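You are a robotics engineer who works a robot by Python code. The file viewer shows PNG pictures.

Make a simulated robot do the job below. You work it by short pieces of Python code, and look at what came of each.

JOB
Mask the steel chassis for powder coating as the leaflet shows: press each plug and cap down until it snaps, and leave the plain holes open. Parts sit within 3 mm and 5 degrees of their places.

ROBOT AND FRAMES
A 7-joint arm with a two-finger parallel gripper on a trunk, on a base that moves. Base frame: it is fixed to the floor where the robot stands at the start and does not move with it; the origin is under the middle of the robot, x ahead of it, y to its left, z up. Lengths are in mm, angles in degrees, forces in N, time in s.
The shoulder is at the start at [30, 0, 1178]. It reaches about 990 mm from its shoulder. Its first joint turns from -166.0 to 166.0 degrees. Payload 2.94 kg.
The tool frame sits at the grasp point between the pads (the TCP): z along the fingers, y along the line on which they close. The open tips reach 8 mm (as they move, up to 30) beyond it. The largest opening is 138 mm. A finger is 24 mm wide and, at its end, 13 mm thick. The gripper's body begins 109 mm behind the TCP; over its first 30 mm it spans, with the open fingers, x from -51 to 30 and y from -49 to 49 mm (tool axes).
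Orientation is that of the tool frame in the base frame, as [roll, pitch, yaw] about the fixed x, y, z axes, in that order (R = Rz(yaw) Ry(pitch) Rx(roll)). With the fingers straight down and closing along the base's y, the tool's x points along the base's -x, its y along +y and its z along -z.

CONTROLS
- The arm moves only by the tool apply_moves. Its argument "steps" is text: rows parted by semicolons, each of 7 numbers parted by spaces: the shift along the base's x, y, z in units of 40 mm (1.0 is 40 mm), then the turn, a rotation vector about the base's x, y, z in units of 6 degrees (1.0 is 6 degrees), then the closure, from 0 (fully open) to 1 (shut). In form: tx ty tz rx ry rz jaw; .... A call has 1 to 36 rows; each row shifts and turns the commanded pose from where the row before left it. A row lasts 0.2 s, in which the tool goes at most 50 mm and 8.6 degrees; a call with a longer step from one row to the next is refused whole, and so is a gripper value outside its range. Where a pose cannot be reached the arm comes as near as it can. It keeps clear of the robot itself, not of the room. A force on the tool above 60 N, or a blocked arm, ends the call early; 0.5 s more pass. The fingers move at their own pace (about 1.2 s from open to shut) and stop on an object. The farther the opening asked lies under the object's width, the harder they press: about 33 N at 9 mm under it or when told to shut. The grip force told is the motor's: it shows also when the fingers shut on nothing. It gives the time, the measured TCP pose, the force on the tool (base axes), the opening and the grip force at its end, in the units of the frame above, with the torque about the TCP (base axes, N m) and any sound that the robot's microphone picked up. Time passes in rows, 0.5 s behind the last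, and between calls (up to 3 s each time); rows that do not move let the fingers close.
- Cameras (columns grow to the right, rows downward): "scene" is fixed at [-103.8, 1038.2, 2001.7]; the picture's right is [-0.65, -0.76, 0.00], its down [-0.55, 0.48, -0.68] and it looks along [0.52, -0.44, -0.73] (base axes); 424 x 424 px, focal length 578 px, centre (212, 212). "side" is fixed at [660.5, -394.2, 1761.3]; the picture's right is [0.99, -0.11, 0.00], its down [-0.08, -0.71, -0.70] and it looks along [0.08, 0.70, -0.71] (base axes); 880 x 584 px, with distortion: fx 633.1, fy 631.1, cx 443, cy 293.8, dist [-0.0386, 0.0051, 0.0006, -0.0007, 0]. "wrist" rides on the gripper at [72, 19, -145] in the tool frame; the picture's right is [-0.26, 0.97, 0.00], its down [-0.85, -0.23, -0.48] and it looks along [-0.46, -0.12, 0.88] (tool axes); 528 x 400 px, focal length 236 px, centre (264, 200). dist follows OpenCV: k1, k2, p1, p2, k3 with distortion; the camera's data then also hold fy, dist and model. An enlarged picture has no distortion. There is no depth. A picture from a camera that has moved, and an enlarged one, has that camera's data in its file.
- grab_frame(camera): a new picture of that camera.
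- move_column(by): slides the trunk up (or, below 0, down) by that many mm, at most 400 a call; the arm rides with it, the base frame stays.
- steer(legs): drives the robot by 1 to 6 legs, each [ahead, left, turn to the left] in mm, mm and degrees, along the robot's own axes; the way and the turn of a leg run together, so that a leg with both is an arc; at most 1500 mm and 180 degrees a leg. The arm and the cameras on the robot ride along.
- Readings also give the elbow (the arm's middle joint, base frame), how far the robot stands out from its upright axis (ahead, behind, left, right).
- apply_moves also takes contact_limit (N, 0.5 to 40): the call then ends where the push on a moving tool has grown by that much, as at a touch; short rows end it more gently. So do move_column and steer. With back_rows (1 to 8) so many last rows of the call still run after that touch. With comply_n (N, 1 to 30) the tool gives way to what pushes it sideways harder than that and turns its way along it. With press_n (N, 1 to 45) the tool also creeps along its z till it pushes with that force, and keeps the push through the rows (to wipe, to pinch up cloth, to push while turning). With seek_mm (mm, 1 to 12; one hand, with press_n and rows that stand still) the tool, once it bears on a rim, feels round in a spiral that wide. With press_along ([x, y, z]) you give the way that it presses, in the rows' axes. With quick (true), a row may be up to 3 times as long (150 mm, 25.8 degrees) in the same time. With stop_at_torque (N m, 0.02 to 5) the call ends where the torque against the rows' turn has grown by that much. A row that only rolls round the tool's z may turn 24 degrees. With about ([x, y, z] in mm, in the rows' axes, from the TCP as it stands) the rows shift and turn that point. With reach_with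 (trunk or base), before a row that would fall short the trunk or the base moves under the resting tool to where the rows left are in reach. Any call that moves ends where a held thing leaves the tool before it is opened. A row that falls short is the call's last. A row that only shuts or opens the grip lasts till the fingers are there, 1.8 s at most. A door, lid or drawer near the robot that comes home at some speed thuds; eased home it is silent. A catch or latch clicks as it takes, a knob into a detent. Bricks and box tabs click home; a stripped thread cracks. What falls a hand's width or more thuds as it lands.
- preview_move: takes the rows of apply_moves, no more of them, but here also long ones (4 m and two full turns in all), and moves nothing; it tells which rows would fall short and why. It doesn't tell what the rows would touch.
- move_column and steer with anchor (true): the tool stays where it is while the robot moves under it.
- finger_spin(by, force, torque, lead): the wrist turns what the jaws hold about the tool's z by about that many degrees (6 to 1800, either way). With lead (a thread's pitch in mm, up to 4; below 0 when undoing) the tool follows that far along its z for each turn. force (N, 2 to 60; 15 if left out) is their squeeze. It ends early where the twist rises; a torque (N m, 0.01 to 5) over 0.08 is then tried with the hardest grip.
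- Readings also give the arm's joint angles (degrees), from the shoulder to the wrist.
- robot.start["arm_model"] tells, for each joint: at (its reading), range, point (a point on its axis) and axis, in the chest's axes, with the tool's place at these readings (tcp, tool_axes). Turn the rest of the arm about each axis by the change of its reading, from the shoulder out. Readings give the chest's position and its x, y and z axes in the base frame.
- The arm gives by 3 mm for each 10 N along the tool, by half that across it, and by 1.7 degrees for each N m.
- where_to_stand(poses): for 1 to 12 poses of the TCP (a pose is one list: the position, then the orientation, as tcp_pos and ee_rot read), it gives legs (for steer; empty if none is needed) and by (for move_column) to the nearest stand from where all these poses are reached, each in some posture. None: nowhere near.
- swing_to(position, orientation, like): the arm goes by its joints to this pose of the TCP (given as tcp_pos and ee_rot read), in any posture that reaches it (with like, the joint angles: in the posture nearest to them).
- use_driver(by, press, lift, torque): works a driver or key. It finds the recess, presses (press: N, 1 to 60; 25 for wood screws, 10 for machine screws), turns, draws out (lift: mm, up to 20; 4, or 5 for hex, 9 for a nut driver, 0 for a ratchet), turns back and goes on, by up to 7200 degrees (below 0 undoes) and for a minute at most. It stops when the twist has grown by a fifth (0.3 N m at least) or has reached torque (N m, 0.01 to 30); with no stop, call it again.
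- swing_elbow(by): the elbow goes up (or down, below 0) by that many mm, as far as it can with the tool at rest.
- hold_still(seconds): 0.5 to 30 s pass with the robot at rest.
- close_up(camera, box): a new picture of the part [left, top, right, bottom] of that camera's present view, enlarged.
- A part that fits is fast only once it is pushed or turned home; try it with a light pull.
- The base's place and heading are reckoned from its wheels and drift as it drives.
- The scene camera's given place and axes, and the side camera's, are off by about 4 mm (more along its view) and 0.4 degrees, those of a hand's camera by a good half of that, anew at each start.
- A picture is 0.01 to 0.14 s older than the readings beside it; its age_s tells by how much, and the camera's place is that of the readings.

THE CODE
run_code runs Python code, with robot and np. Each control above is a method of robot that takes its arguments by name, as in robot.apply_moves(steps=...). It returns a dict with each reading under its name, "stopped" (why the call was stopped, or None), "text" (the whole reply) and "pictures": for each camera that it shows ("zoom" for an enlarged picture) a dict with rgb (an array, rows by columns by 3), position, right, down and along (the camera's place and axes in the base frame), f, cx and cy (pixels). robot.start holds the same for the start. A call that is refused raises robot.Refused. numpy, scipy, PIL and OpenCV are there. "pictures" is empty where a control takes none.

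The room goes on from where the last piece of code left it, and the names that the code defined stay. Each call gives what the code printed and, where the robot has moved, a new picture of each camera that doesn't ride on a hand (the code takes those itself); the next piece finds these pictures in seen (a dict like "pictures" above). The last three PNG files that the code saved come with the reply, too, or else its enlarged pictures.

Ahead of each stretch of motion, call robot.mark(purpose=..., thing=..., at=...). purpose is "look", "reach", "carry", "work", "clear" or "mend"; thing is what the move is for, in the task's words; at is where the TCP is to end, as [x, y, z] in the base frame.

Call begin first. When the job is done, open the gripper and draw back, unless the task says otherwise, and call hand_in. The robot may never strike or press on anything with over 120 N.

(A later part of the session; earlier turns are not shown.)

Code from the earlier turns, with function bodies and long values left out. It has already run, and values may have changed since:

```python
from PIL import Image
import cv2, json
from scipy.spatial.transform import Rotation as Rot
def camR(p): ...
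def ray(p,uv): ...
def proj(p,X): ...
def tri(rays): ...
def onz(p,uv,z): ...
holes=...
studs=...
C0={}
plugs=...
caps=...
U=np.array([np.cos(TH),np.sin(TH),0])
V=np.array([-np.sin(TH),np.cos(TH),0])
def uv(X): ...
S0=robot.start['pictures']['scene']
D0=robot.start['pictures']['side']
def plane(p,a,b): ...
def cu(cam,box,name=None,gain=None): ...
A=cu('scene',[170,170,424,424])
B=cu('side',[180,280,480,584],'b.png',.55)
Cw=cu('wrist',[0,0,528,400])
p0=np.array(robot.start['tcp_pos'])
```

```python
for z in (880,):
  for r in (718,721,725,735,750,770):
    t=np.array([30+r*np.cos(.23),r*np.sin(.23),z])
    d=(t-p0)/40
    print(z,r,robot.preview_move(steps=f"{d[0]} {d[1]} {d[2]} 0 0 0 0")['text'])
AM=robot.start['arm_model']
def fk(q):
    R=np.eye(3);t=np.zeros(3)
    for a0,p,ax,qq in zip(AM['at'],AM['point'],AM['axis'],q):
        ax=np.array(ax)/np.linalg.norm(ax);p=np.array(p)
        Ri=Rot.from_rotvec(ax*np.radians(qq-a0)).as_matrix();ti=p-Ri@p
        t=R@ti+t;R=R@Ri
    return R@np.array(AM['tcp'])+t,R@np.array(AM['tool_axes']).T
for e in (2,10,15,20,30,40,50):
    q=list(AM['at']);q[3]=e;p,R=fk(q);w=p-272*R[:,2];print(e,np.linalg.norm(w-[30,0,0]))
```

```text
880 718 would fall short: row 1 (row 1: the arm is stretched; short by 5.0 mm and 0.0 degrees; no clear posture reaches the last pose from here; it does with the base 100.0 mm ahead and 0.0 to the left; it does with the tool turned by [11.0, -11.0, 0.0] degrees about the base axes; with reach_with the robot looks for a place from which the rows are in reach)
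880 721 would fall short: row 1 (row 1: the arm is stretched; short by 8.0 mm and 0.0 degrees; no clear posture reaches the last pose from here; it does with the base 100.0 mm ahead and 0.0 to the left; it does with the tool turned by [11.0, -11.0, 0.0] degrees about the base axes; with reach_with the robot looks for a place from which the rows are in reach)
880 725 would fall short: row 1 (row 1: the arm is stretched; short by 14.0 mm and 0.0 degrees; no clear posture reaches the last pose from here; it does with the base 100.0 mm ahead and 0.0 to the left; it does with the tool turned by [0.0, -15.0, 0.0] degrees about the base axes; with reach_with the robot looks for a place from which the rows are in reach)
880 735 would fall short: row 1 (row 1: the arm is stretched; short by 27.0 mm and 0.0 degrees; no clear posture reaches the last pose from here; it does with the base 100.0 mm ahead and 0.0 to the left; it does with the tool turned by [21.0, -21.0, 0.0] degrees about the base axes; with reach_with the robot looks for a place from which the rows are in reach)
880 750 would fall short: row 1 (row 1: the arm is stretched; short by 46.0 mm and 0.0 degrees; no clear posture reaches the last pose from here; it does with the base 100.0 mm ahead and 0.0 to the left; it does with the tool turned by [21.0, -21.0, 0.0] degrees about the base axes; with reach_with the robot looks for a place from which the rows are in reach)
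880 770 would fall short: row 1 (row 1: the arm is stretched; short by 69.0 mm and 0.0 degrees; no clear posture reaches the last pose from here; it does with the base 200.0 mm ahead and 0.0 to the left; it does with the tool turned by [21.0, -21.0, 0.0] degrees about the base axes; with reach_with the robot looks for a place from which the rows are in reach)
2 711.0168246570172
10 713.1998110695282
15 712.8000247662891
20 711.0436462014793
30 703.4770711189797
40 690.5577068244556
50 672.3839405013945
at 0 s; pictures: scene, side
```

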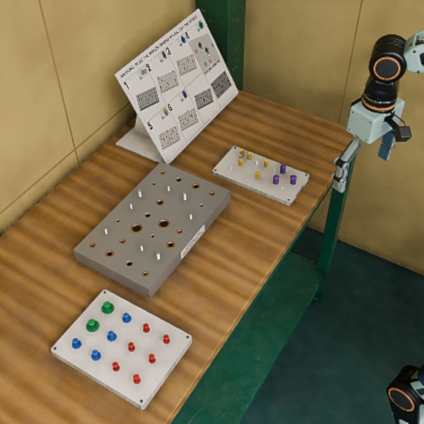

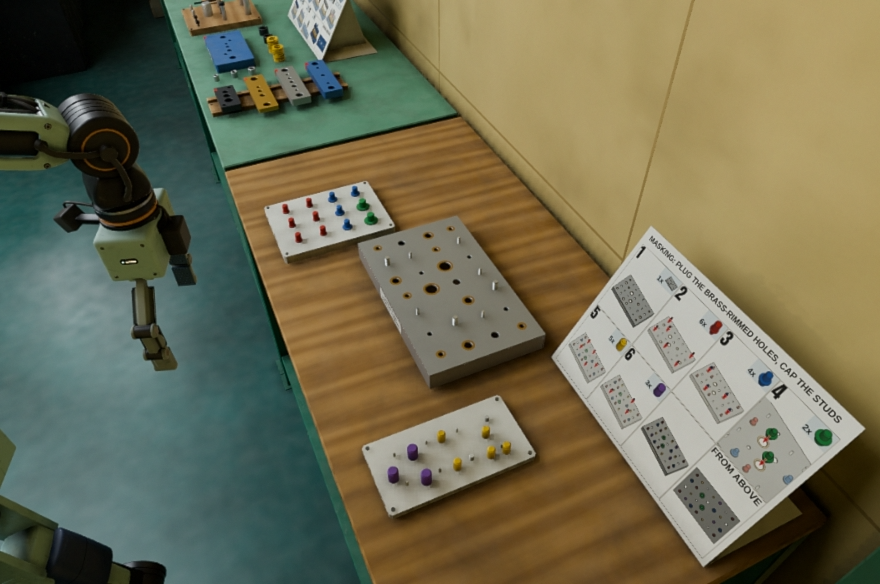

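```python
from scipy import ndimage as ndi
from scipy.optimize import least_squares
CAM0={'side':D0,'scene':S0}
SIZE={'side':(880,584),'scene':(424,424),'wrist':(528,400)}
def zoom_at(cam,X,k=6,name=None,base=None):
    c=proj(base or CAM0[cam],X);W,H=SIZE[cam];w,h=W/k,H/k
    l=min(max(c[0]-w/2,0),W-w);t=min(max(c[1]-h/2,0),H-h)
    return cu(cam,[l,t,l+w,t+h],name)
Z0={}
for k in C0:
    Z0[k]={c:zoom_at(c,C0[k]) for c in ('side','scene')}
def crop(p,X,r=60,s=3):
    c=proj(p,X);M=np.array([[s,0,-(c[0]-r)*s],[0,s,-(c[1]-r)*s]],float)
    return cv2.warpAffine(p['rgb'],M,(int(2*r*s),int(2*r*s)),flags=cv2.INTER_CUBIC)
ks=['R1','B1','G1','Y1','P1']
Image.fromarray(np.vstack([np.hstack([crop(Z0[k][c],C0[k],50,2.4) for k in ks]) for c in ('side','scene')])).save('a.png')
ks=['r3','b3','g2','y1','p1']
Image.fromarray(np.vstack([np.hstack([crop(Z0[k][c],C0[k]-[0,0,12],60,2) for k in ks]) for c in ('side','scene')])).save('b.png')
L=[cu('side',b) for b in ([700,312,730,342],[750,365,780,395],[808,422,838,452])]
Image.fromarray(np.hstack([cv2.resize(l['rgb'][:,150:730],(400,400)) for l in L])).save('c.png')
```

```text
at 0 s; pictures: a.png, b.png, c.png
```

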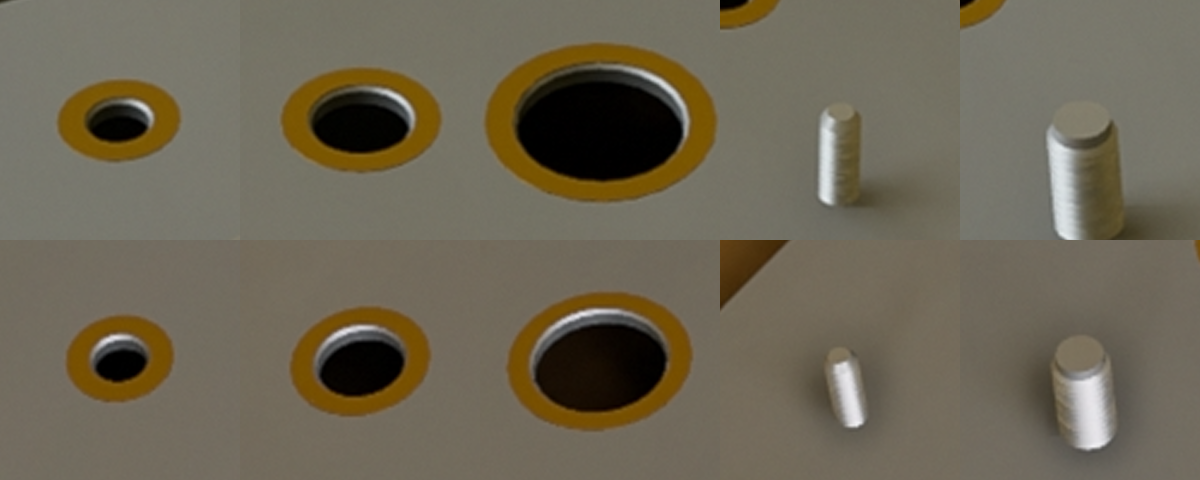

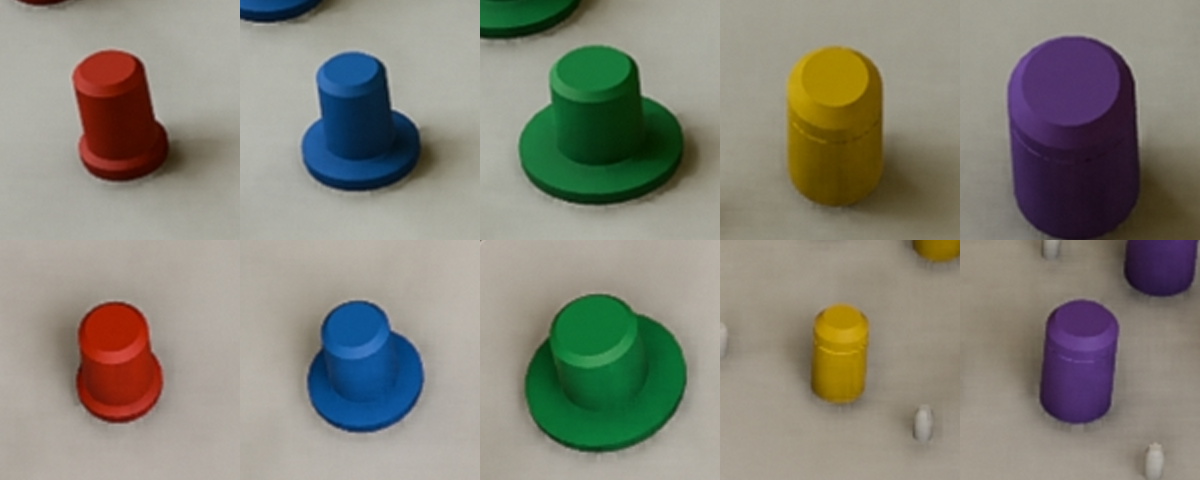

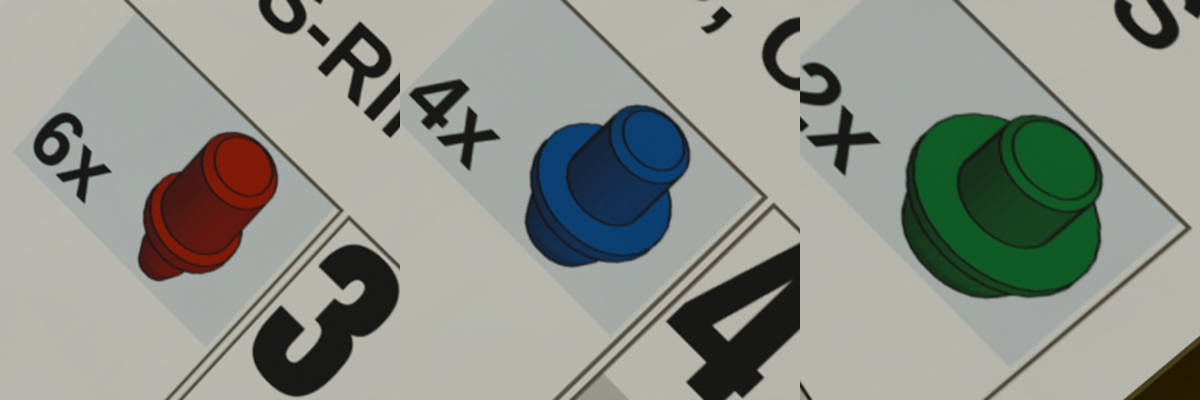

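```python
def chroma(rgb,kind):
    a=rgb.astype(float);R,G,B=a[...,0],a[...,1],a[...,2];s=R+G+B+20
    return {'r':((R-G)/s,.2),'b':((B-R)/s,.1),'g':((G-R)/s,.1),'y':((R-B)/s,.25),'p':((B-G)/s,.06),'ring':((R-B)/s,.22)}[kind]
def contour(p,X,kind,R=90,refine=True):
    c=proj(p,X);v,t=chroma(p['rgb'],kind)
    m=ndi.binary_fill_holes(ndi.gaussian_filter(v,.7)>t)
    lab,n=ndi.label(m)
    if n==0: return None
    ys,xs=np.nonzero(m);i=np.argmin((xs-c[0])**2+(ys-c[1])**2);m=lab==lab[ys[i],xs[i]]
    cs,_=cv2.findContours(m.astype(np.uint8),cv2.RETR_EXTERNAL,cv2.CHAIN_APPROX_NONE)
    P=max(cs,key=len)[:,0,:].astype(float)
    Ps=ndi.gaussian_filter1d(P,2,axis=0,mode='wrap');T=np.roll(Ps,-1,0)-np.roll(Ps,1,0);T/=np.linalg.norm(T,axis=1)[:,None]+1e-9
    N=np.c_[T[:,1],-T[:,0]]
    s=np.arange(-3,3.01,.25);Q=P[:,None,:]+s[None,:,None]*N[:,None,:]
    I=np.stack([ndi.map_coordinates(p['rgb'][...,ch].astype(float),[Q[...,1],Q[...,0]],order=1,mode='nearest') for ch in range(3)],-1)
    g=np.linalg.norm(np.diff(I,axis=1),axis=2);g=np.clip(g-.4*g.max(1,keepdims=True),0,None)+1e-9
    off=(g*(s[1:]-.125)).sum(1)/g.sum(1)
    return P+off[:,None]*N+0.5   # pixel centre convention: centre of pixel i is i+0.5
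ANG=np.linspace(0,2*np.pi,72,endpoint=False);CIR=np.c_[np.cos(ANG),np.sin(ANG),0*ANG]
A2=np.linspace(0,2*np.pi,360,endpoint=False);DIRS=np.c_[np.cos(A2),np.sin(A2)]
def sil_sd(p,X,pieces,P,Rm=None):
    out=[]
    for pc in pieces:
        pts=np.vstack([CIR*r+[0,0,z] for r,z in pc])
        if Rm is not None: pts=pts@Rm.T
        h=(proj(p,X+pts)@DIRS.T).max(0)
        out.append((P@DIRS.T-h).max(1))
    return np.min(out,0)
def shape(kind,s):  # origin at the top centre
    if kind=='ring': return [[(s[0],0)]]
    if kind in 'rbg': return [[(s[0]-1.2,0),(s[0],-1.2),(s[0],-s[2]+1)],[(s[1],-s[2]+s[3]),(s[1],-s[2])]]
    return [[(s[0]-s[2],0),(s[0],-s[2]),(s[0],-s[1])]]
INIT={'ring':[10],'r':[6,7.5,20,2.5],'b':[6,10,20,2.5],'g':[8,15,20,2.5],'y':[6,22,2],'p':[8,27,2]}
CT={};FIT={}
for k in list(holes)+list(plugs)+[c for c in caps if c[0]!='u']:
    kind='ring' if k in holes else k[0]
    CT[k]={c:contour(Z0[k][c],C0[k],kind) for c in CAM0}
    f=lambda x:np.concatenate([sil_sd(Z0[k][c],x[:3],shape(kind,x[3:]),CT[k][c]) for c in CAM0])
    r=least_squares(f,np.r_[C0[k],INIT[kind]],loss='soft_l1',f_scale=.3,diff_step=None,x_scale=1.0)
    FIT[k]=r.x;print(k,uv(r.x[:3]),r.x[3:],'rms',round(np.sqrt(np.mean(r.fun**2)),2))
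```

```text
R1 [795.6  385.89 883.62] [8.98] rms 0.2
R2 [961.77 381.88 882.59] [9.06] rms 0.73
R3 [905.21 332.54 883.05] [9.] rms 0.37
R4 [799.02 230.82 883.85] [9.04] rms 0.51
R5 [798.23  70.66 884.11] [9.03] rms 0.83
R6 [962.87  70.65 882.85] [9.01] rms 0.23
B1 [908.38 380.87 882.93] [12.04] rms 0.54
B2 [794.2  279.2  883.81] [12.03] rms 0.43
B3 [901.7 171.4 883.2] [12.] rms 0.26
B4 [851.74  69.69 883.76] [12.03] rms 0.63
G1 [901.04 278.14 883.03] [16.5] rms 0.26
G2 [849.44 228.89 883.5 ] [16.51] rms 0.32
r1 [655.28 612.48 884.22] [ 6.42  7.89 20.01  2.84] rms 0.22
r2 [655.13 557.18 884.31] [ 6.43  7.86 20.1   2.93] rms 0.31
r3 [655.   501.87 884.4 ] [ 6.45  7.86 20.1   2.99] rms 0.36
r4 [710.6  612.46 883.93] [ 6.38  7.91 20.08  2.77] rms 0.28
r5 [710.48 557.18 884.07] [ 6.43  7.89 20.04  2.81] rms 0.25
r6 [710.33 501.9  884.13] [ 6.45  7.88 20.03  2.85] rms 0.21
b1 [765.87 612.5  883.81] [ 6.32 10.96 20.16  2.58] rms 0.52
b2 [765.75 557.18 883.84] [ 6.35 10.93 20.13  2.69] rms 0.42
b3 [765.57 501.89 883.85] [ 6.43 10.92 20.08  2.77] rms 0.2
b4 [821.22 612.43 883.45] [ 6.27 11.04 20.07  2.28] rms 0.73
g1 [820.98 557.2  883.72] [ 8.13 15.44 20.35  2.67] rms 0.54
g2 [820.89 501.88 883.63] [ 8.26 15.43 20.15  2.74] rms 0.41
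y1 [733.88 -73.24 883.14] [ 6.51 27.75  7.98] rms 1.86
y2 [ 736.32 -129.49  882.89] [ 6.56 28.04  8.42] rms 2.72
y3 [803.63 -95.73 882.65] [ 6.51 27.67  7.99] rms 1.74
y4 [ 794.25 -132.95  882.98] [ 6.65 27.65  8.43] rms 3.6
y5 [ 864.71 -226.52 1312.34] [ -35.39 1132.69   75.82] rms 71.42
p1 [679.83 -81.98 890.15] [ 8.53 33.49  9.91] rms 1.67
p2 [ 637.14 -106.52  890.7 ] [ 8.53 33.73 10.2 ] rms 1.87
p3 [ 682.32 -131.11  890.49] [ 8.53 33.97 10.39] rms 1.77
at 0 s; pictures: none, as the robot has not moved
```

```python
def outline(p,X,pieces,Rm=None,step=1.5):
    Ps=[];Ns=[]
    for i,pc in enumerate(pieces):
        pts=np.vstack([CIR*r+[0,0,z] for r,z in pc])
        if Rm is not None: pts=pts@Rm.T
        q=proj(p,X+pts);h=q[cv2.convexHull(q.astype(np.float32),returnPoints=False)[:,0]]
        h=np.vstack([h,h[:1]]);s=np.r_[0,np.cumsum(np.linalg.norm(np.diff(h,axis=0),axis=1))]
        t=np.arange(0,s[-1],step);P=np.c_[np.interp(t,s,h[:,0]),np.interp(t,s,h[:,1])]
        T=np.roll(P,-1,0)-np.roll(P,1,0);T/=np.linalg.norm(T,axis=1)[:,None];N=np.c_[T[:,1],-T[:,0]]
        if np.mean(((P-P.mean(0))*N).sum(1))<0:N=-N
        oth=[o for j,o in enumerate(pieces) if j!=i]
        if oth:
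            m=sil_sd(p,X,oth,P,Rm)>1;P=P[m];N=N[m]
        Ps.append(P);Ns.append(N)
    return np.vstack(Ps),np.vstack(Ns)
def samp(img,Q):
    if img.ndim==2: return ndi.map_coordinates(img,[Q[...,1]-.5,Q[...,0]-.5],order=1,mode='nearest')
    return np.stack([samp(img[...,c].astype(float),Q) for c in range(3)],-1)
def edges(p,P,N,w=4,kind=None,ming=6):
    s=np.arange(-w,w+.01,.25);Q=P[:,None,:]+s[None,:,None]*N[:,None,:]
    I=samp(p['rgb'],Q);g=ndi.gaussian_filter1d(np.linalg.norm(np.diff(I,axis=1),axis=2),2,axis=1)*4
    sm=s[1:]-.125
    if kind:
        v,t=chroma(I,kind);gc=ndi.gaussian_filter1d(-np.diff(v,axis=1),3,axis=1)*4
        c=sm[gc.argmax(1)];ok=gc.max(1)>t*.15
        g=g*(np.abs(sm[None]-c[:,None])<2)
    else: ok=np.ones(len(P),bool)
    c=sm[g.argmax(1)];ok&=(g.max(1)>ming)&(np.abs(c)<w-.5)
    g=np.clip(g-.5*g.max(1,keepdims=True),0,None)*(np.abs(sm[None]-c[:,None])<2)+1e-9
    off=(g*sm).sum(1)/g.sum(1)
    return (P+off[:,None]*N)[ok]
def overlay(p,X,pieces,E=None,r=50,s=2.4,dz=0,Rm=None):
    c=proj(p,X+[0,0,dz]);M=np.array([[s,0,-(c[0]-r)*s+.5*s-.5],[0,s,-(c[1]-r)*s+.5*s-.5]],float)
    im=cv2.warpAffine(p['rgb'],M,(int(2*r*s),int(2*r*s)),flags=cv2.INTER_CUBIC)
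    if pieces:
        for q in outline(p,X,pieces,Rm)[0]: cv2.circle(im,tuple(np.floor((q-c+r)*s).astype(int).tolist()),0,(0,255,255))
    if E is not None:
        for q in E: cv2.circle(im,tuple(np.floor((q-c+r)*s).astype(int).tolist()),0,(255,0,255))
    return im
def shp(k,s):
    if k[0] in 'yp': return [[(s[0]-2,0),(s[0],-2.2),(s[0],-s[1])]]
    return [[(s[0]-1,0),(s[0],-1.5),(s[0],-s[1])]]
ims=[]
for k in [c for c in caps if c[0]!='u']+list(studs):
    x=np.r_[C0[k],{'y':[6.5,22],'p':[8.5,27],'Y':[3,15],'P':[5,20]}[k[0]]]
    for w in (6,4,3):
        CT[k]={c:edges(Z0[k][c],*outline(Z0[k][c],x[:3],shp(k,x[3:])),w,k[0] if k[0] in 'yp' else None) for c in CAM0}
        f=lambda x:np.concatenate([sil_sd(Z0[k][c],x[:3],shp(k,x[3:]),CT[k][c]) for c in CAM0])
        r=least_squares(f,x,loss='soft_l1',f_scale=1.0);x=r.x
    FIT[k]=r.x;print(k,uv(r.x[:3]),r.x[3:],'rms',round(np.sqrt(np.mean(r.fun**2)),2))
    ims.append(np.vstack([overlay(Z0[k][c],x[:3],shp(k,x[3:]),CT[k][c],55,1.6,-10) for c in CAM0]))
Image.fromarray(np.hstack(ims[:8])).save('a.png');Image.fromarray(np.hstack(ims[8:])).save('b.png')
```

```text
y1 [733.81 -73.32 877.65] [ 6.47 22.06] rms 0.98
y2 [ 736.02 -129.92  877.83] [ 6.46 22.1 ] rms 0.81
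y3 [803.56 -95.81 877.18] [ 6.48 21.98] rms 0.99
y4 [ 794.11 -132.91  877.26] [ 6.48 21.97] rms 0.96
y5 [ 820.76 -134.9   875.92] [ 6.5  21.98] rms 0.46
p1 [679.64 -82.46 883.27] [ 8.52 25.81] rms 0.49
p2 [ 636.94 -107.16  883.86] [ 8.52 25.73] rms 0.63
p3 [ 682.06 -131.74  883.53] [ 8.52 25.79] rms 0.58
Y1 [958.01 331.84 895.06] [ 2.78 12.9 ] rms 0.87
Y2 [847.   330.04 895.8 ] [ 2.78 12.51] rms 0.85
Y3 [955.62 228.13 898.75] [ 2.79 16.15] rms 0.91
Y4 [798.27 176.52 901.01] [ 2.9  16.17] rms 0.81
Y5 [908.1  122.1  897.96] [ 2.87 16.01] rms 0.86
P1 [796.4  329.69 903.94] [ 4.86 19.77] rms 0.68
P2 [963.29 178.41 902.93] [ 4.92 19.72] rms 0.52
P3 [852.12 125.35 903.59] [ 4.92 19.57] rms 0.72
at 0 s; pictures: a.png, b.png
```

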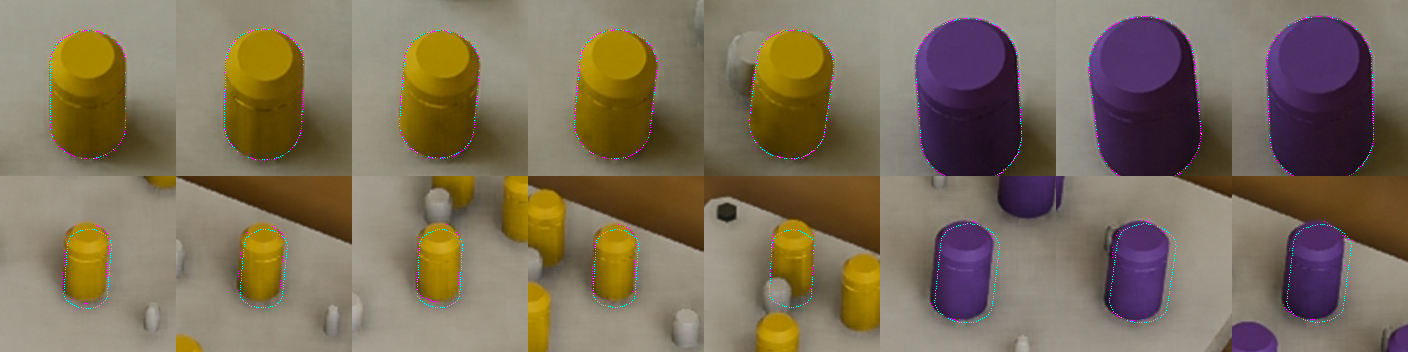

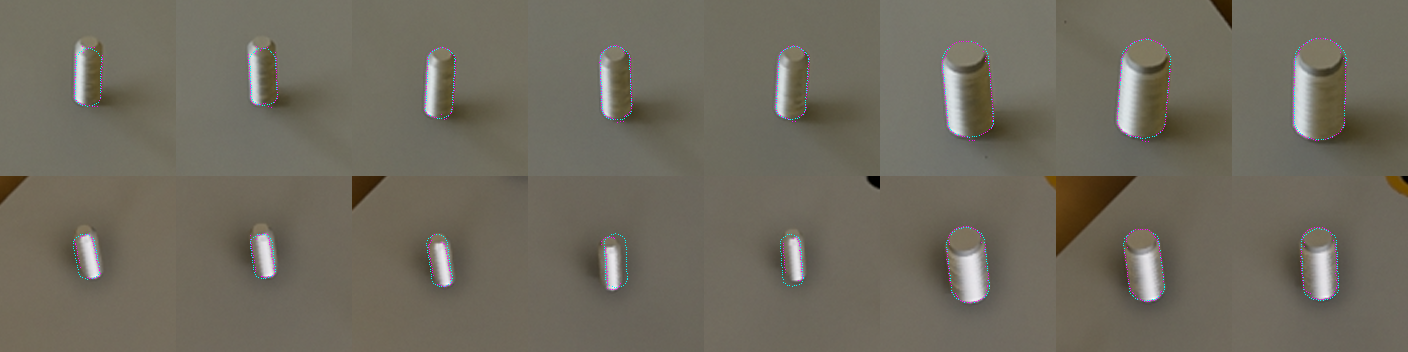

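```python
def plugshape(r,R): return [[(r-1.2,0),(r,-1.2),(r,-19)],[(R,-17.4),(R,-20)]]
SH={'r':plugshape(6.42,7.88),'b':plugshape(6.42,10.92),'g':plugshape(8.3,15.43),'y':[[(4.5,0),(6.47,-2.2),(6.47,-22)]],'p':[[(6.5,0),(8.5,-2.4),(8.5,-26)]],
'R':[[(9,0)]],'B':[[(12,0)]],'G':[[(16.5,0)]],'Y':[[(1.8,0),(2.85,-1.6),(2.85,-16)]],'P':[[(3.8,0),(4.9,-1.6),(4.9,-20)]]}
def kindof(k): return 'ring' if k[0] in 'RBG' else (None if k[0] in 'YP' else k[0])
def fit1(p,X,k,ws=(7,4,3),pieces=None,keep=None,Rm=None):
    X=np.array(X,float);pc=pieces or SH[k[0]]
    for w in ws:
        P,N=outline(p,X,pc,Rm)
        if keep is not None: m=keep(P,N);P=P[m];N=N[m]
        E=edges(p,P,N,w,kindof(k))
        if len(E)<8: return None,9,0,E
        r=least_squares(lambda d:sil_sd(p,X+[d[0],d[1],0],pc,E,Rm),[0.01,0.01],loss='cauchy',f_scale=.5 if w<5 else 2)
        X=X+[*r.x,0]
    return X,float(np.median(np.abs(r.fun))),float((np.abs(r.fun)<.8).sum()/len(P)),E
KEYS=list(holes)+list(studs)+list(plugs)+[c for c in caps if c[0]!='u']
OBS={};ims=[]
for k in KEYS:
    X0=FIT[k][:3].copy()
    if k[0] in 'YP':
        X0=onz(Z0[k]['side'],proj(Z0[k]['side'],X0-[0,0,FIT[k][4]]),883.4)+[0,0,16 if k[0]=='Y' else 20]
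    OBS[k]={};col=[]
    for c in CAM0:
        X,e,fr,E=fit1(Z0[k][c],X0,k,(2.5,2) if k[0] in 'YP' else (7,4,3))
        OBS[k][c]=X
        if fr<.8: print(k,c,round(e,2),round(fr,2))
        col.append(overlay(Z0[k][c],X,SH[k[0]],E,55,1.6,-10))
    if k[0] in 'YPyp': ims.append(np.vstack(col))
Image.fromarray(np.hstack(ims[:8])).save('a.png');Image.fromarray(np.hstack(ims[8:])).save('b.png')
def corr(p,c6):
    Rm=Rot.from_rotvec(np.radians(c6[:3])).as_matrix();M=camR(p)@Rm.T
    q=dict(p);q['right'],q['down'],q['along']=M;q['position']=np.array(p['position'])+c6[3:6];return q
def nrm(p,X):
    q=(np.asarray(X)-p['position'])@camR(p).T;return q[...,:2]/q[...,2:]
def zof(k,zz): return {'R':zz[0],'B':zz[0],'G':zz[0],'Y':zz[0]+16,'P':zz[0]+20,'r':zz[1],'b':zz[1],'g':zz[1],'y':zz[2]+22,'p':zz[2]+26}[k[0]]
ON={c:np.array([nrm(CAM0[c],OBS[k][c]) for k in KEYS]) for c in CAM0}
WT={'side':np.array([.3 if k[0] in 'YP' else 1 for k in KEYS]),'scene':np.array([.02 if k[0] in 'YP' else .6 for k in KEYS])}
def ba(x,full=False):
    Xs=np.c_[x[15:].reshape(-1,2),[zof(k,x[12:15]) for k in KEYS]]
    res=[];rr={}
    for i,c in enumerate(CAM0):
        rr[c]=(nrm(corr(CAM0[c],x[6*i:6*i+6]),Xs)-ON[c])*1300
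        res+=[(rr[c]*WT[c][:,None]/.05).ravel(),x[6*i:6*i+3]/.3,x[6*i+3:6*i+6]/4]
    if full: return Xs,rr
    return np.concatenate(res)
x0=np.r_[np.zeros(12),883.4,884,857,np.array([OBS[k]['side'][:2] for k in KEYS]).ravel()]
r=least_squares(ba,x0,loss='soft_l1');Xs,rr=ba(r.x,True)
print(r.x[:15]);CC={'side':r.x[:6],'scene':r.x[6:12]}
WP={k:X for k,X in zip(KEYS,Xs)}
for i,k in enumerate(KEYS): print(k,uv(WP[k]),rr['side'][i],rr['scene'][i])
```

```text
Y1 scene 0.22 0.62
Y2 scene 0.26 0.57
Y3 scene 0.21 0.58
Y4 scene 0.23 0.49
Y5 scene 0.17 0.54
P1 scene 0.19 0.8
y5 scene 0.23 0.79
[  0.11  -0.03  -0.15   1.79   1.73   0.74   0.33  -0.5   -0.3   -1.79  -1.73  -0.74 888.17 888.38 860.38]
R1 [800.71 385.54 888.17] [ 0. -0.] [0.01 0.01]
R2 [966.43 380.24 888.17] [ 0.01 -0.01] [0.03 0.02]
R3 [909.85 331.46 888.17] [0.   0.02] [-0.03  0.02]
R4 [803.62 230.78 888.17] [ 0. -0.] [0.01 0.01]
R5 [802.46  70.99 888.17] [-0.   -0.01] [ 0.03 -0.04]
R6 [966.22  69.73 888.17] [ 0. -0.] [0.01 0.01]
B1 [913.23 379.65 888.17] [-0.01  0.01] [-0.03 -0.01]
B2 [798.95 279.09 888.17] [0.01 0.  ] [0.   0.03]
B3 [905.71 170.68 888.17] [ 0. -0.] [ 0.01 -0.  ]
B4 [855.72  69.64 888.17] [-0.    0.01] [-0.02  0.02]
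G1 [905.43 277.16 888.17] [-0.   -0.02] [ 0.03 -0.05]
G2 [853.85 228.44 888.17] [-0.  0.] [-0.01 -0.  ]
Y1 [962.1  330.05 904.17] [-0.  0.] [-0.08  0.03]
Y2 [851.64 329.19 904.17] [0. 0.] [-0.23  0.2 ]
Y3 [959.45 226.75 904.17] [-0.  0.] [-0.2   0.15]
Y4 [803.25 177.64 904.17] [0. 0.] [-0.1  0.1]
Y5 [911.38 120.5  904.17] [-0.  0.] [-0.16  0.09]
P1 [801.43 329.77 908.17] [0. 0.] [-0.41  0.42]
P2 [967.19 177.54 908.17] [0. 0.] [-0.31  0.27]
P3 [856.23 125.17 908.17] [-0.  0.] [-0.31  0.27]
r1 [661.45 612.84 888.38] [0.01 0.01] [0.01 0.03]
r2 [661.08 557.57 888.38] [ 0.01 -0.02] [ 0.04 -0.  ]
r3 [660.77 502.32 888.38] [-0.   -0.02] [ 0.02 -0.02]
r4 [716.69 612.41 888.38] [-0.01 -0.04] [ 0.03 -0.04]
r5 [716.38 557.23 888.38] [0.   0.01] [-0.01  0.02]
r6 [716.04 502.   888.38] [-0.01  0.02] [-0.05 -0.01]
b1 [771.98 612.08 888.38] [-0.    0.03] [-0.04  0.01]
b2 [771.63 556.82 888.38] [-0.02  0.02] [-0.06 -0.02]
b3 [771.19 501.57 888.38] [ 0.02 -0.01] [0.05 0.04]
b4 [827.25 611.6  888.38] [-0.02 -0.02] [ 0.   -0.06]
g1 [826.82 556.42 888.38] [0.01 0.  ] [0.01 0.02]
g2 [826.47 501.17 888.38] [0.01 0.01] [-0.    0.03]
y1 [737.56 -73.08 882.38] [-0.   -0.01] [ 0.04 -0.07]
y2 [ 739.65 -129.45  882.38] [ 0.   -0.01] [ 0.06 -0.08]
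y3 [806.86 -95.92 882.38] [-0. -0.] [ 0.01 -0.01]
y4 [ 797.36 -132.84  882.38] [-0.01  0.  ] [-0.03 -0.04]
y5 [ 823.51 -135.54  882.38] [0. 0.] [-0.    0.05]
p1 [683.91 -81.06 886.38] [-0.  0.] [-0.02  0.01]
p2 [ 641.29 -105.33  886.38] [0. 0.] [-0.    0.03]
p3 [ 686.24 -130.2   886.38] [0.   0.02] [-0.07  0.13]
at 0 s; pictures: a.png, b.png
```

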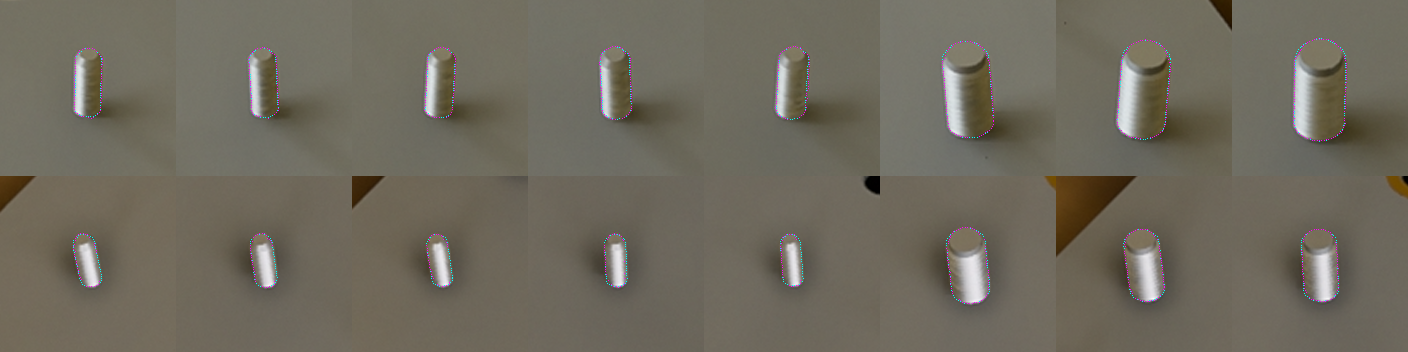

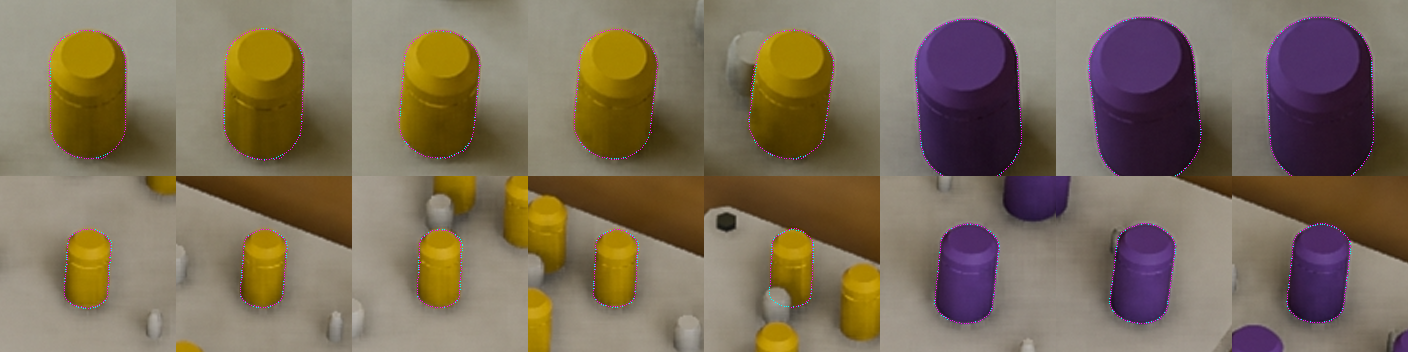

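```python
goal=260*U+226*V
hd=17.65
d=goal[:2]-np.array([-3.4,-0.3]);c,s=np.cos(np.radians(hd)),np.sin(np.radians(hd))
leg=[float(c*d[0]+s*d[1]),float(-s*d[0]+c*d[1]),0]
tend=goal+np.array([c*385-s*205,s*385+c*205,1154])
robot.mark(purpose='reach',thing='red plug',at=[float(v) for v in tend])
last=robot.steer(legs=[[0,0,hd],leg])
print(leg,last['text'],last['pictures'].keys())
w=robot.grab_frame(camera='wrist');print(w.keys())
Image.fromarray(w['pictures']['wrist']['rgb']).resize((1056,800),Image.LANCZOS).save('a.png')
```

```text
[261.94551249482856, 226.83901560888538, 0] clock: 3.7
tcp_pos: [485.2, 599.8, 1153.6]
ee_rot: [-179.9, 0.0, -162.8]
ft_force: [-0.8, 0.1, 0.3]
ft_torque: [0.03, -0.04, 0.01]
opening: 137.8
gripper_force: 0.1
joint angles: [-27.4, 5.9, 3.1, 107.3, -0.3, 66.8, 30.7]
elbow: [261.4, 349.7, 1532.2]
trunk travel left (down, up): [-398.0, 56.0]
robot x, y, heading: [179.7, 290.0, 17.5]
stands out: [431.0, 283.0, 298.0, 283.0]
chest position: [182.5, 290.1, 1177.6]
chest axes: [[0.9551, 0.2963, 0.0003], [-0.2963, 0.9551, 0.0001], [-0.0003, -0.0001, 1.0]] dict_keys([])
dict_keys(['stopped', 'text', 'taken', 'pictures'])
at 4 s; pictures: scene, side, a.png
```

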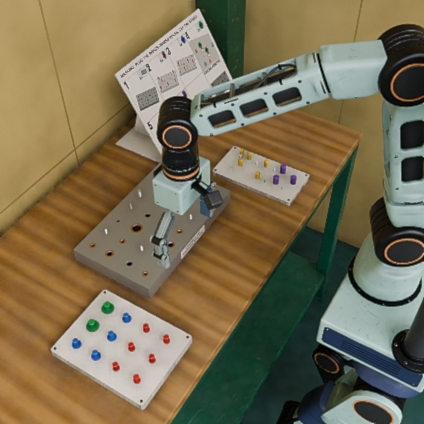

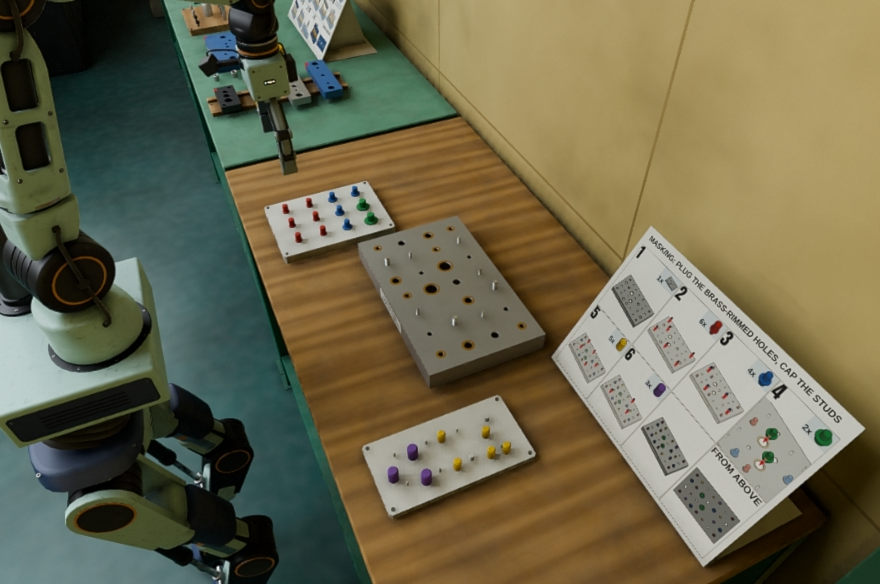

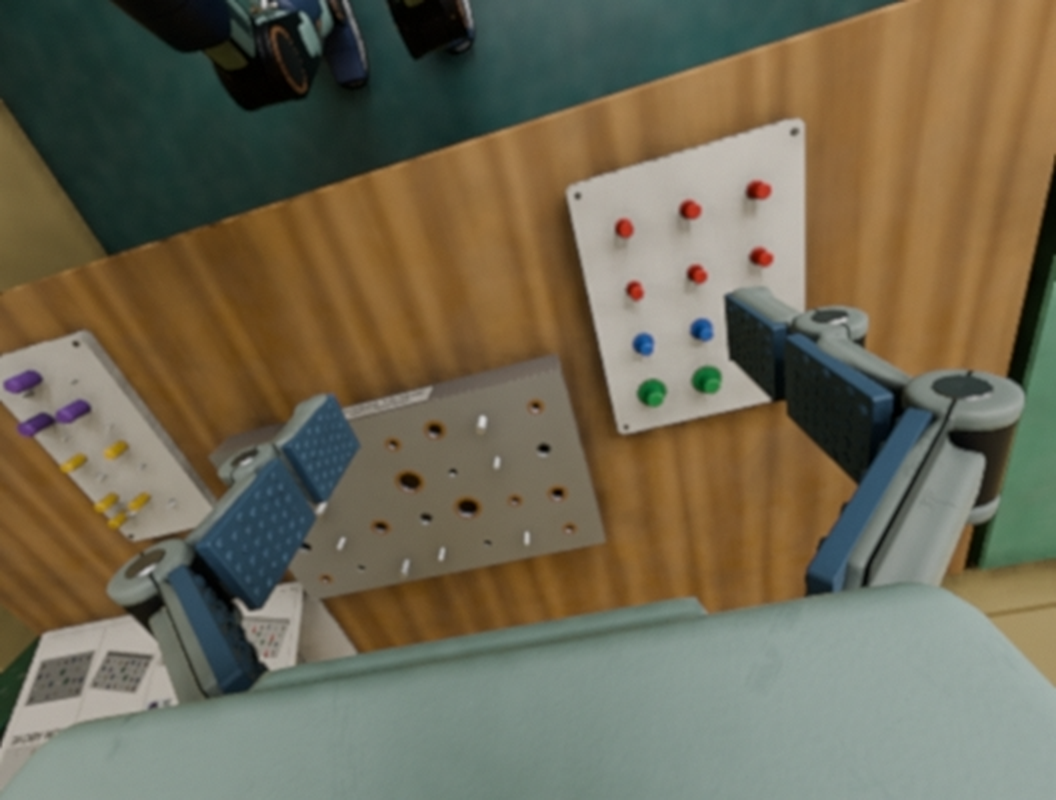

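```python
def setpose(p,Rc,pos):
    q=dict(p);q['right'],q['down'],q['along']=Rc;q['position']=np.array(pos,float);return q
def toolR(rd): return Rot.from_euler('xyz',rd['ee_rot'],degrees=True).as_matrix()
LM={k:(k,WP[k].copy()) for k in KEYS}   # landmarks now in view: name -> (type key, top centre in W)
def wzoom(pw,X,k=5):
    c=proj(pw,X);W,H=SIZE['wrist'];w,h=W/k,H/k
    l=min(max(c[0]-w/2,0),W-w);t=min(max(c[1]-h/2,0),H-h)
    return setpose(cu('wrist',[l,t,l+w,t+h]),camR(pw),pw['position'])
def locate(pw,keys,coarse=True,verbose=True):
    obs=[]
    for n in keys:
        k,X=LM[n];c=proj(pw,X);dep=(X-pw['position'])@pw['along']
        if dep<50 or not(15<c[0]<513 and 15<c[1]<335-0.1*c[0]): continue
        z=wzoom(pw,X-[0,0,0 if k[0] in 'RBG' else 10],float(np.clip(dep/70,3,6)))
        X1=X
        if coarse and kindof(k):
            P=contour(z,X,kindof(k))
            if P is None or len(P)<30: continue
            o=outline(z,X,SH[k[0]])[0]
            X1=onz(z,proj(z,X)+(P.max(0)+P.min(0)-o.max(0)-o.min(0))/2,X[2])
        Xf,e,fr,E=fit1(z,X1,k)
        if Xf is not None and fr>.72: obs.append((n,X,nrm(pw,Xf),fr))
    Xs=np.array([o[1] for o in obs]);On=np.array([o[2] for o in obs])
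    dep=((Xs-pw['position'])@pw['along'])[:,None]
    f=lambda x:np.r_[((nrm(corr(pw,x),Xs)-On)*dep/.1).ravel(),x[:3]/1,x[3:]/10]
    r=least_squares(f,np.zeros(6),loss='soft_l1');r=least_squares(f,r.x,loss='cauchy')
    e=np.linalg.norm(r.fun[:-6].reshape(-1,2),axis=1)*.1
    if verbose: print('locate',r.x,{o[0]:round(float(v),2) for o,v in zip(obs,e)})
    return corr(pw,r.x),obs
pw=w['pictures']['wrist']
pwW,obs=locate(pw,[k for k in KEYS if k[0] not in 'YP'])
pwW,obs=locate(pwW,[k for k in KEYS if k[0] not in 'YP'],False)
print(pw['position'],pwW['position'],Rot.from_matrix(camR(pwW).T@camR(pw)).as_rotvec(degrees=True))
LOG=[dict(rd=last,pw=pw,pwW=pwW,obs=obs)]
Rt=toolR(last);print(Rt.T@(pw['position']-last['tcp_pos']),camR(pw)@Rt)
tcp=np.array(last['tcp_pos'])
za=corr(zoom_at('side',tcp+[0,0,20],5,'a.png'),CC['side']);zb=corr(zoom_at('scene',tcp+[0,0,20],3.5,'b.png'),CC['scene'])
```

```text
locate [-0.28  0.04  0.09  1.75  3.66 -1.93] {'R1': 0.05, 'R2': 0.03, 'R3': 0.07, 'R4': 0.08, 'R6': 0.05, 'B1': 0.04, 'B2': 0.09, 'B3': 0.07, 'G1': 0.07, 'G2': 0.08, 'r1': 0.08, 'r2': 0.07, 'r3': 0.01, 'r4': 0.02, 'r5': 0.0, 'r6': 0.02, 'b2': 0.07, 'b3': 0.13, 'g1': 0.1, 'g2': 0.12, 'y1': 0.23, 'y4': 0.14, 'p1': 0.03}
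locate [ 0.01 -0.01  0.   -0.11 -0.03 -0.06] {'R1': 0.09, 'R2': 0.01, 'R3': 0.06, 'R4': 0.12, 'R6': 0.04, 'B1': 0.03, 'B2': 0.1, 'B3': 0.07, 'G1': 0.08, 'G2': 0.07, 'r1': 0.04, 'r2': 0.04, 'r3': 0.03, 'r4': 0.06, 'r5': 0.01, 'r6': 0.04, 'b2': 0.05, 'b3': 0.13, 'g1': 0.11, 'g2': 0.12, 'y1': 0.22, 'y2': 0.17, 'y3': 0.12, 'y4': 0.12, 'y5': 0.13, 'p1': 0.04}
[ 411.6  595.6 1300. ] [ 413.23  599.24 1298.01] [-0.27  0.03  0.09]
[  71.55   17.5  -146.43] [[-0.26  0.97 -0.  ]
 [-0.85 -0.23 -0.48]
 [-0.46 -0.12  0.88]]
at 4 s; pictures: a.png, b.png
```

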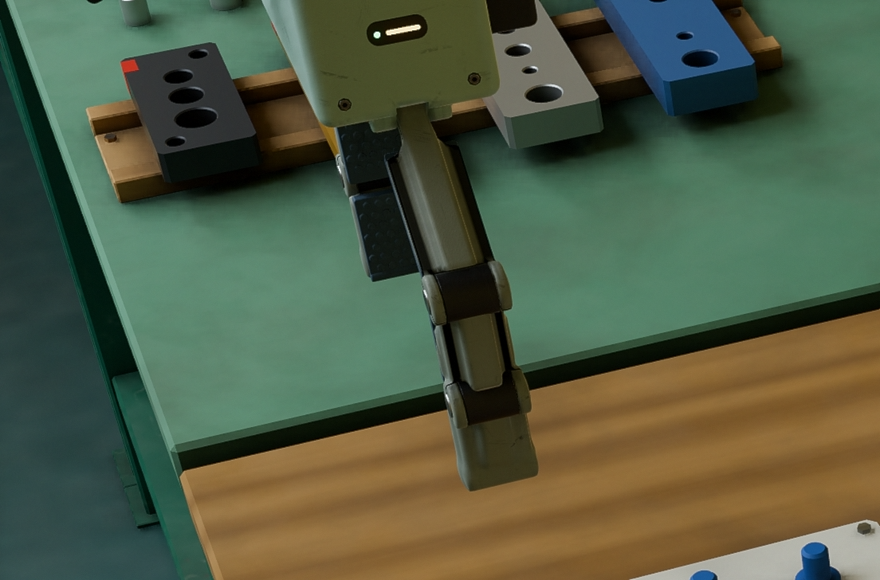

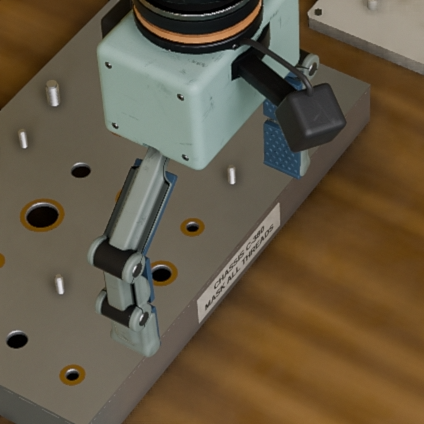

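```python
def jaw(op): return float(np.clip(1-op/138,0,1))
def rows_from(pts,jaws,rots=None):
    d=np.diff(pts,axis=0)/40
    if rots is None: rots=np.zeros_like(d)
    if np.isscalar(jaws): jaws=[jaws]*len(d)
    return '; '.join(' '.join(f'{v:.5f}' for v in (*a,*(np.asarray(b)/6),j)) for a,b,j in zip(d,rots,jaws))
def profile(L,vmax=44,acc=16,nmin=2):
    n=nmin
    while True:
        i=np.arange(n);v=np.minimum(vmax,np.minimum((i+.5)*acc,(n-i-.5)*acc))
        if v.sum()>=L: return np.r_[0,np.cumsum(v)]/v.sum()
        n+=1
def smooth(way,rad=25):
    way=[np.asarray(w,float) for w in way];P=[way[0]]
    for i in range(1,len(way)-1):
        a,b,c=way[i-1:i+2];la,lc=np.linalg.norm(a-b),np.linalg.norm(c-b)
        p=b+(a-b)/la*min(rad,la*.5);q=b+(c-b)/lc*min(rad,lc*.5)
        P+=[(1-t)**2*p+2*t*(1-t)*b+t*t*q for t in np.linspace(0,1,12)]
    return np.array(P+[way[-1]])
def along(P,**kw):
    s=np.r_[0,np.cumsum(np.linalg.norm(np.diff(P,axis=0),axis=1))];t=profile(s[-1],**kw)*s[-1]
    return np.stack([np.interp(t,s,P[:,i]) for i in range(3)],1)
def brief(r):
    ex=[l for l in r['text'].split('\n') if not l.startswith(('clock','tcp_pos','ee_rot','ft_','opening','gripper_force','joint','elbow','trunk','robot x','stands','chest'))]
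    print('t',r['clock'],'tcp',r['tcp_pos'],'rot',r['ee_rot'],'F',r['ft_force'],'T',r['ft_torque'],'op',r['opening'],r['gripper_force'],'chest',r['chest position'],'stop',r['stopped'],ex)
def mark(p,t,at): robot.mark(purpose=p,thing=t,at=[round(float(v),1) for v in at])
def go(pts,jaws,rots=None,**kw):
    global last
    last=robot.apply_moves(steps=rows_from(pts,jaws,rots),**kw);brief(last);return last
OFF=pwW['position']-pw['position']
cur=pw['position']-toolR(last)@[72,19.3,-145]
tgt=WP['r3']-OFF+[0,0,50]
print(cur,tgt)
mark('reach','red plug',tgt)
pts=along(smooth([cur,tgt+[0,0,70],tgt],60))
go(pts,jaw(32));print(last['pictures'].keys())
pw=robot.grab_frame(camera='wrist')['pictures']['wrist'];print(pw['position']-toolR(last)@[72,19.3,-145])
Image.fromarray(pw['rgb']).resize((1056,800),Image.LANCZOS).save('a.png')
```

```text
[ 486.16  598.21 1155.03] [471.57 678.29 940.38]
t 5.8 tcp [470.2, 679.9, 939.3] rot [-179.8, 0.1, -162.8] F [0.0, 0.4, -0.3] T [0.0, -0.01, 0.02] op 32.2 0.1 chest [182.9, 290.5, 1177.6] stop None []
dict_keys([])
[471.78 678.95 939.09]
at 6 s; pictures: scene, side, a.png
```

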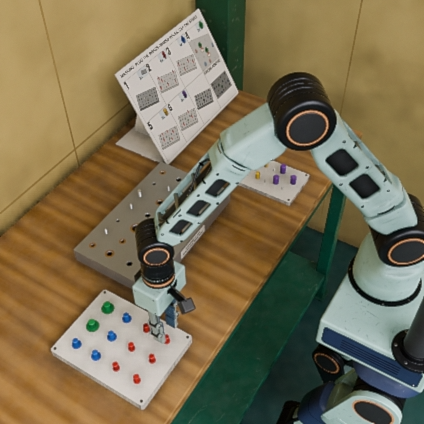

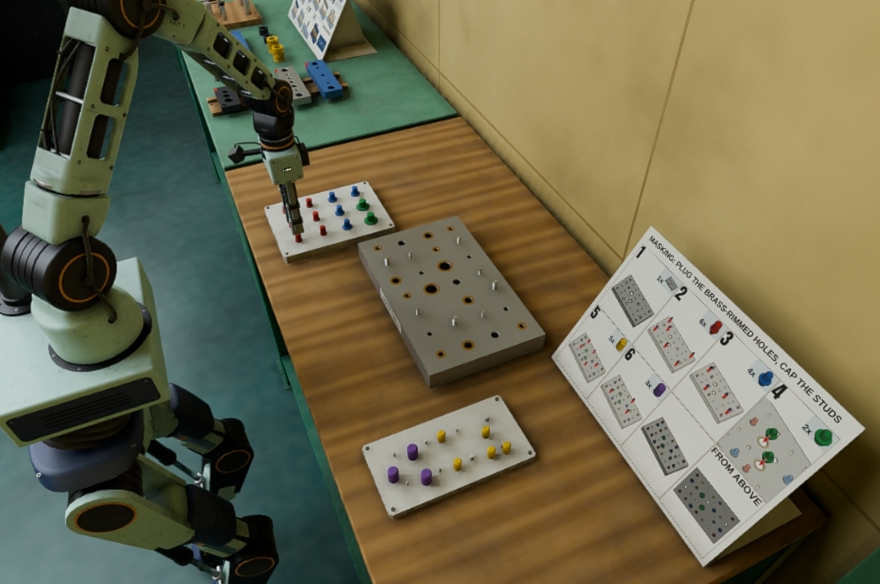

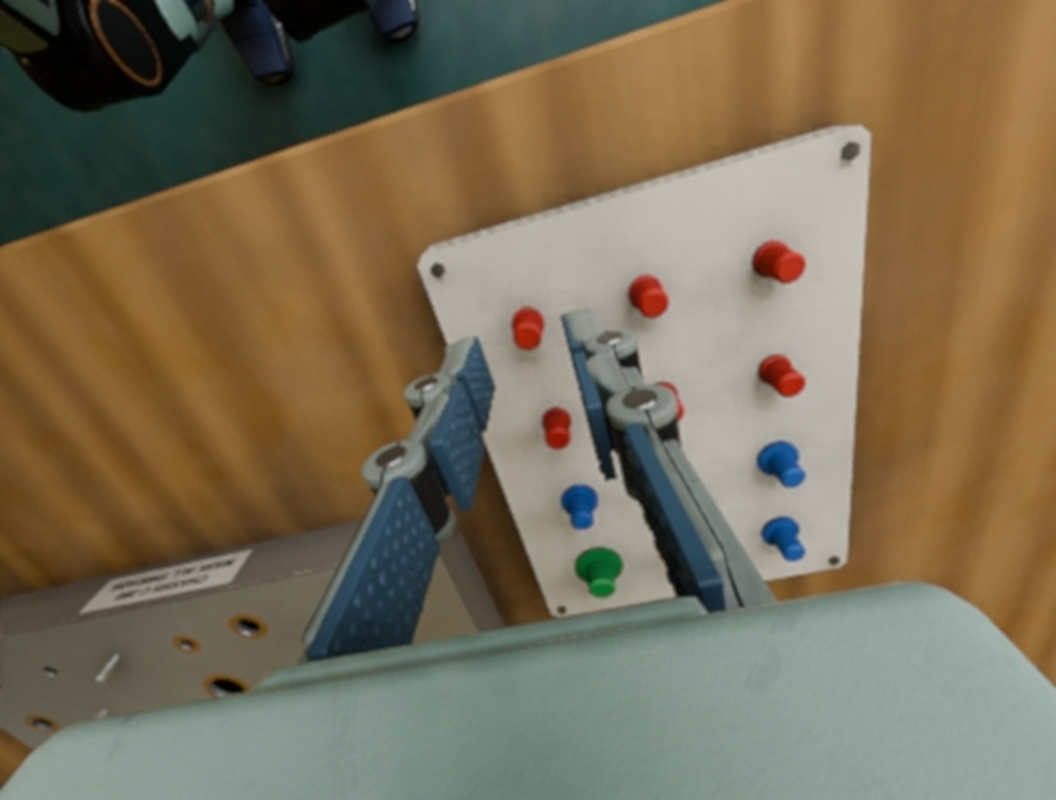

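```python
pw=robot.grab_frame(camera='wrist');print(pw['text']);pw=pw['pictures']['wrist'];print(pw['position']-toolR(last)@[72,19.3,-145])
RM=camR(LOG[0]['pwW'])@camR(LOG[0]['pw']).T
g=setpose(pw,RM@camR(pw),pw['position']+OFF)
pwW,obs=locate(g,[k for k in KEYS if k[0] not in 'YP'])
pwW,obs=locate(pwW,[k for k in KEYS if k[0] not in 'YP'],False)
print(pwW['position']-pw['position'],Rot.from_matrix(camR(pwW).T@camR(pw)).as_rotvec(degrees=True))
LOG.append(dict(rd=last,pw=pw,pwW=pwW,obs=obs))
tcp=np.array(last['tcp_pos'])
za=corr(zoom_at('side',tcp+[0,0,-20],10,'a.png'),CC['side']);zb=corr(zoom_at('scene',tcp+[0,0,-20],9),CC['scene'])
Image.fromarray(zb['rgb']).resize((848,848),Image.LANCZOS).save('b.png')
zw=wzoom(pwW,tcp+OFF-[0,0,18],4.5);Image.fromarray(zw['rgb']).resize((1056,800),Image.LANCZOS).save('c.png')
```

```text
taken
[471.78 678.95 939.09]
locate [ 0.01 -0.02  0.03  0.36  0.1  -0.29] {'R4': 0.02, 'B2': 0.08, 'r1': 0.09, 'r2': 0.03, 'r3': 0.03, 'r4': 0.03, 'r6': 0.03, 'b1': 0.01, 'b3': 0.05, 'b4': 0.14, 'g2': 0.09}
locate [ 0.   -0.02  0.01 -0.08 -0.03 -0.08] {'R4': 0.03, 'B2': 0.05, 'r1': 0.08, 'r2': 0.05, 'r3': 0.0, 'r4': 0.03, 'r6': 0.02, 'b1': 0.02, 'b3': 0.08, 'b4': 0.19, 'g2': 0.1}
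[ 1.91  3.71 -2.36] [-0.26 -0.01  0.13]
at 6 s; pictures: a.png, b.png, c.png
```

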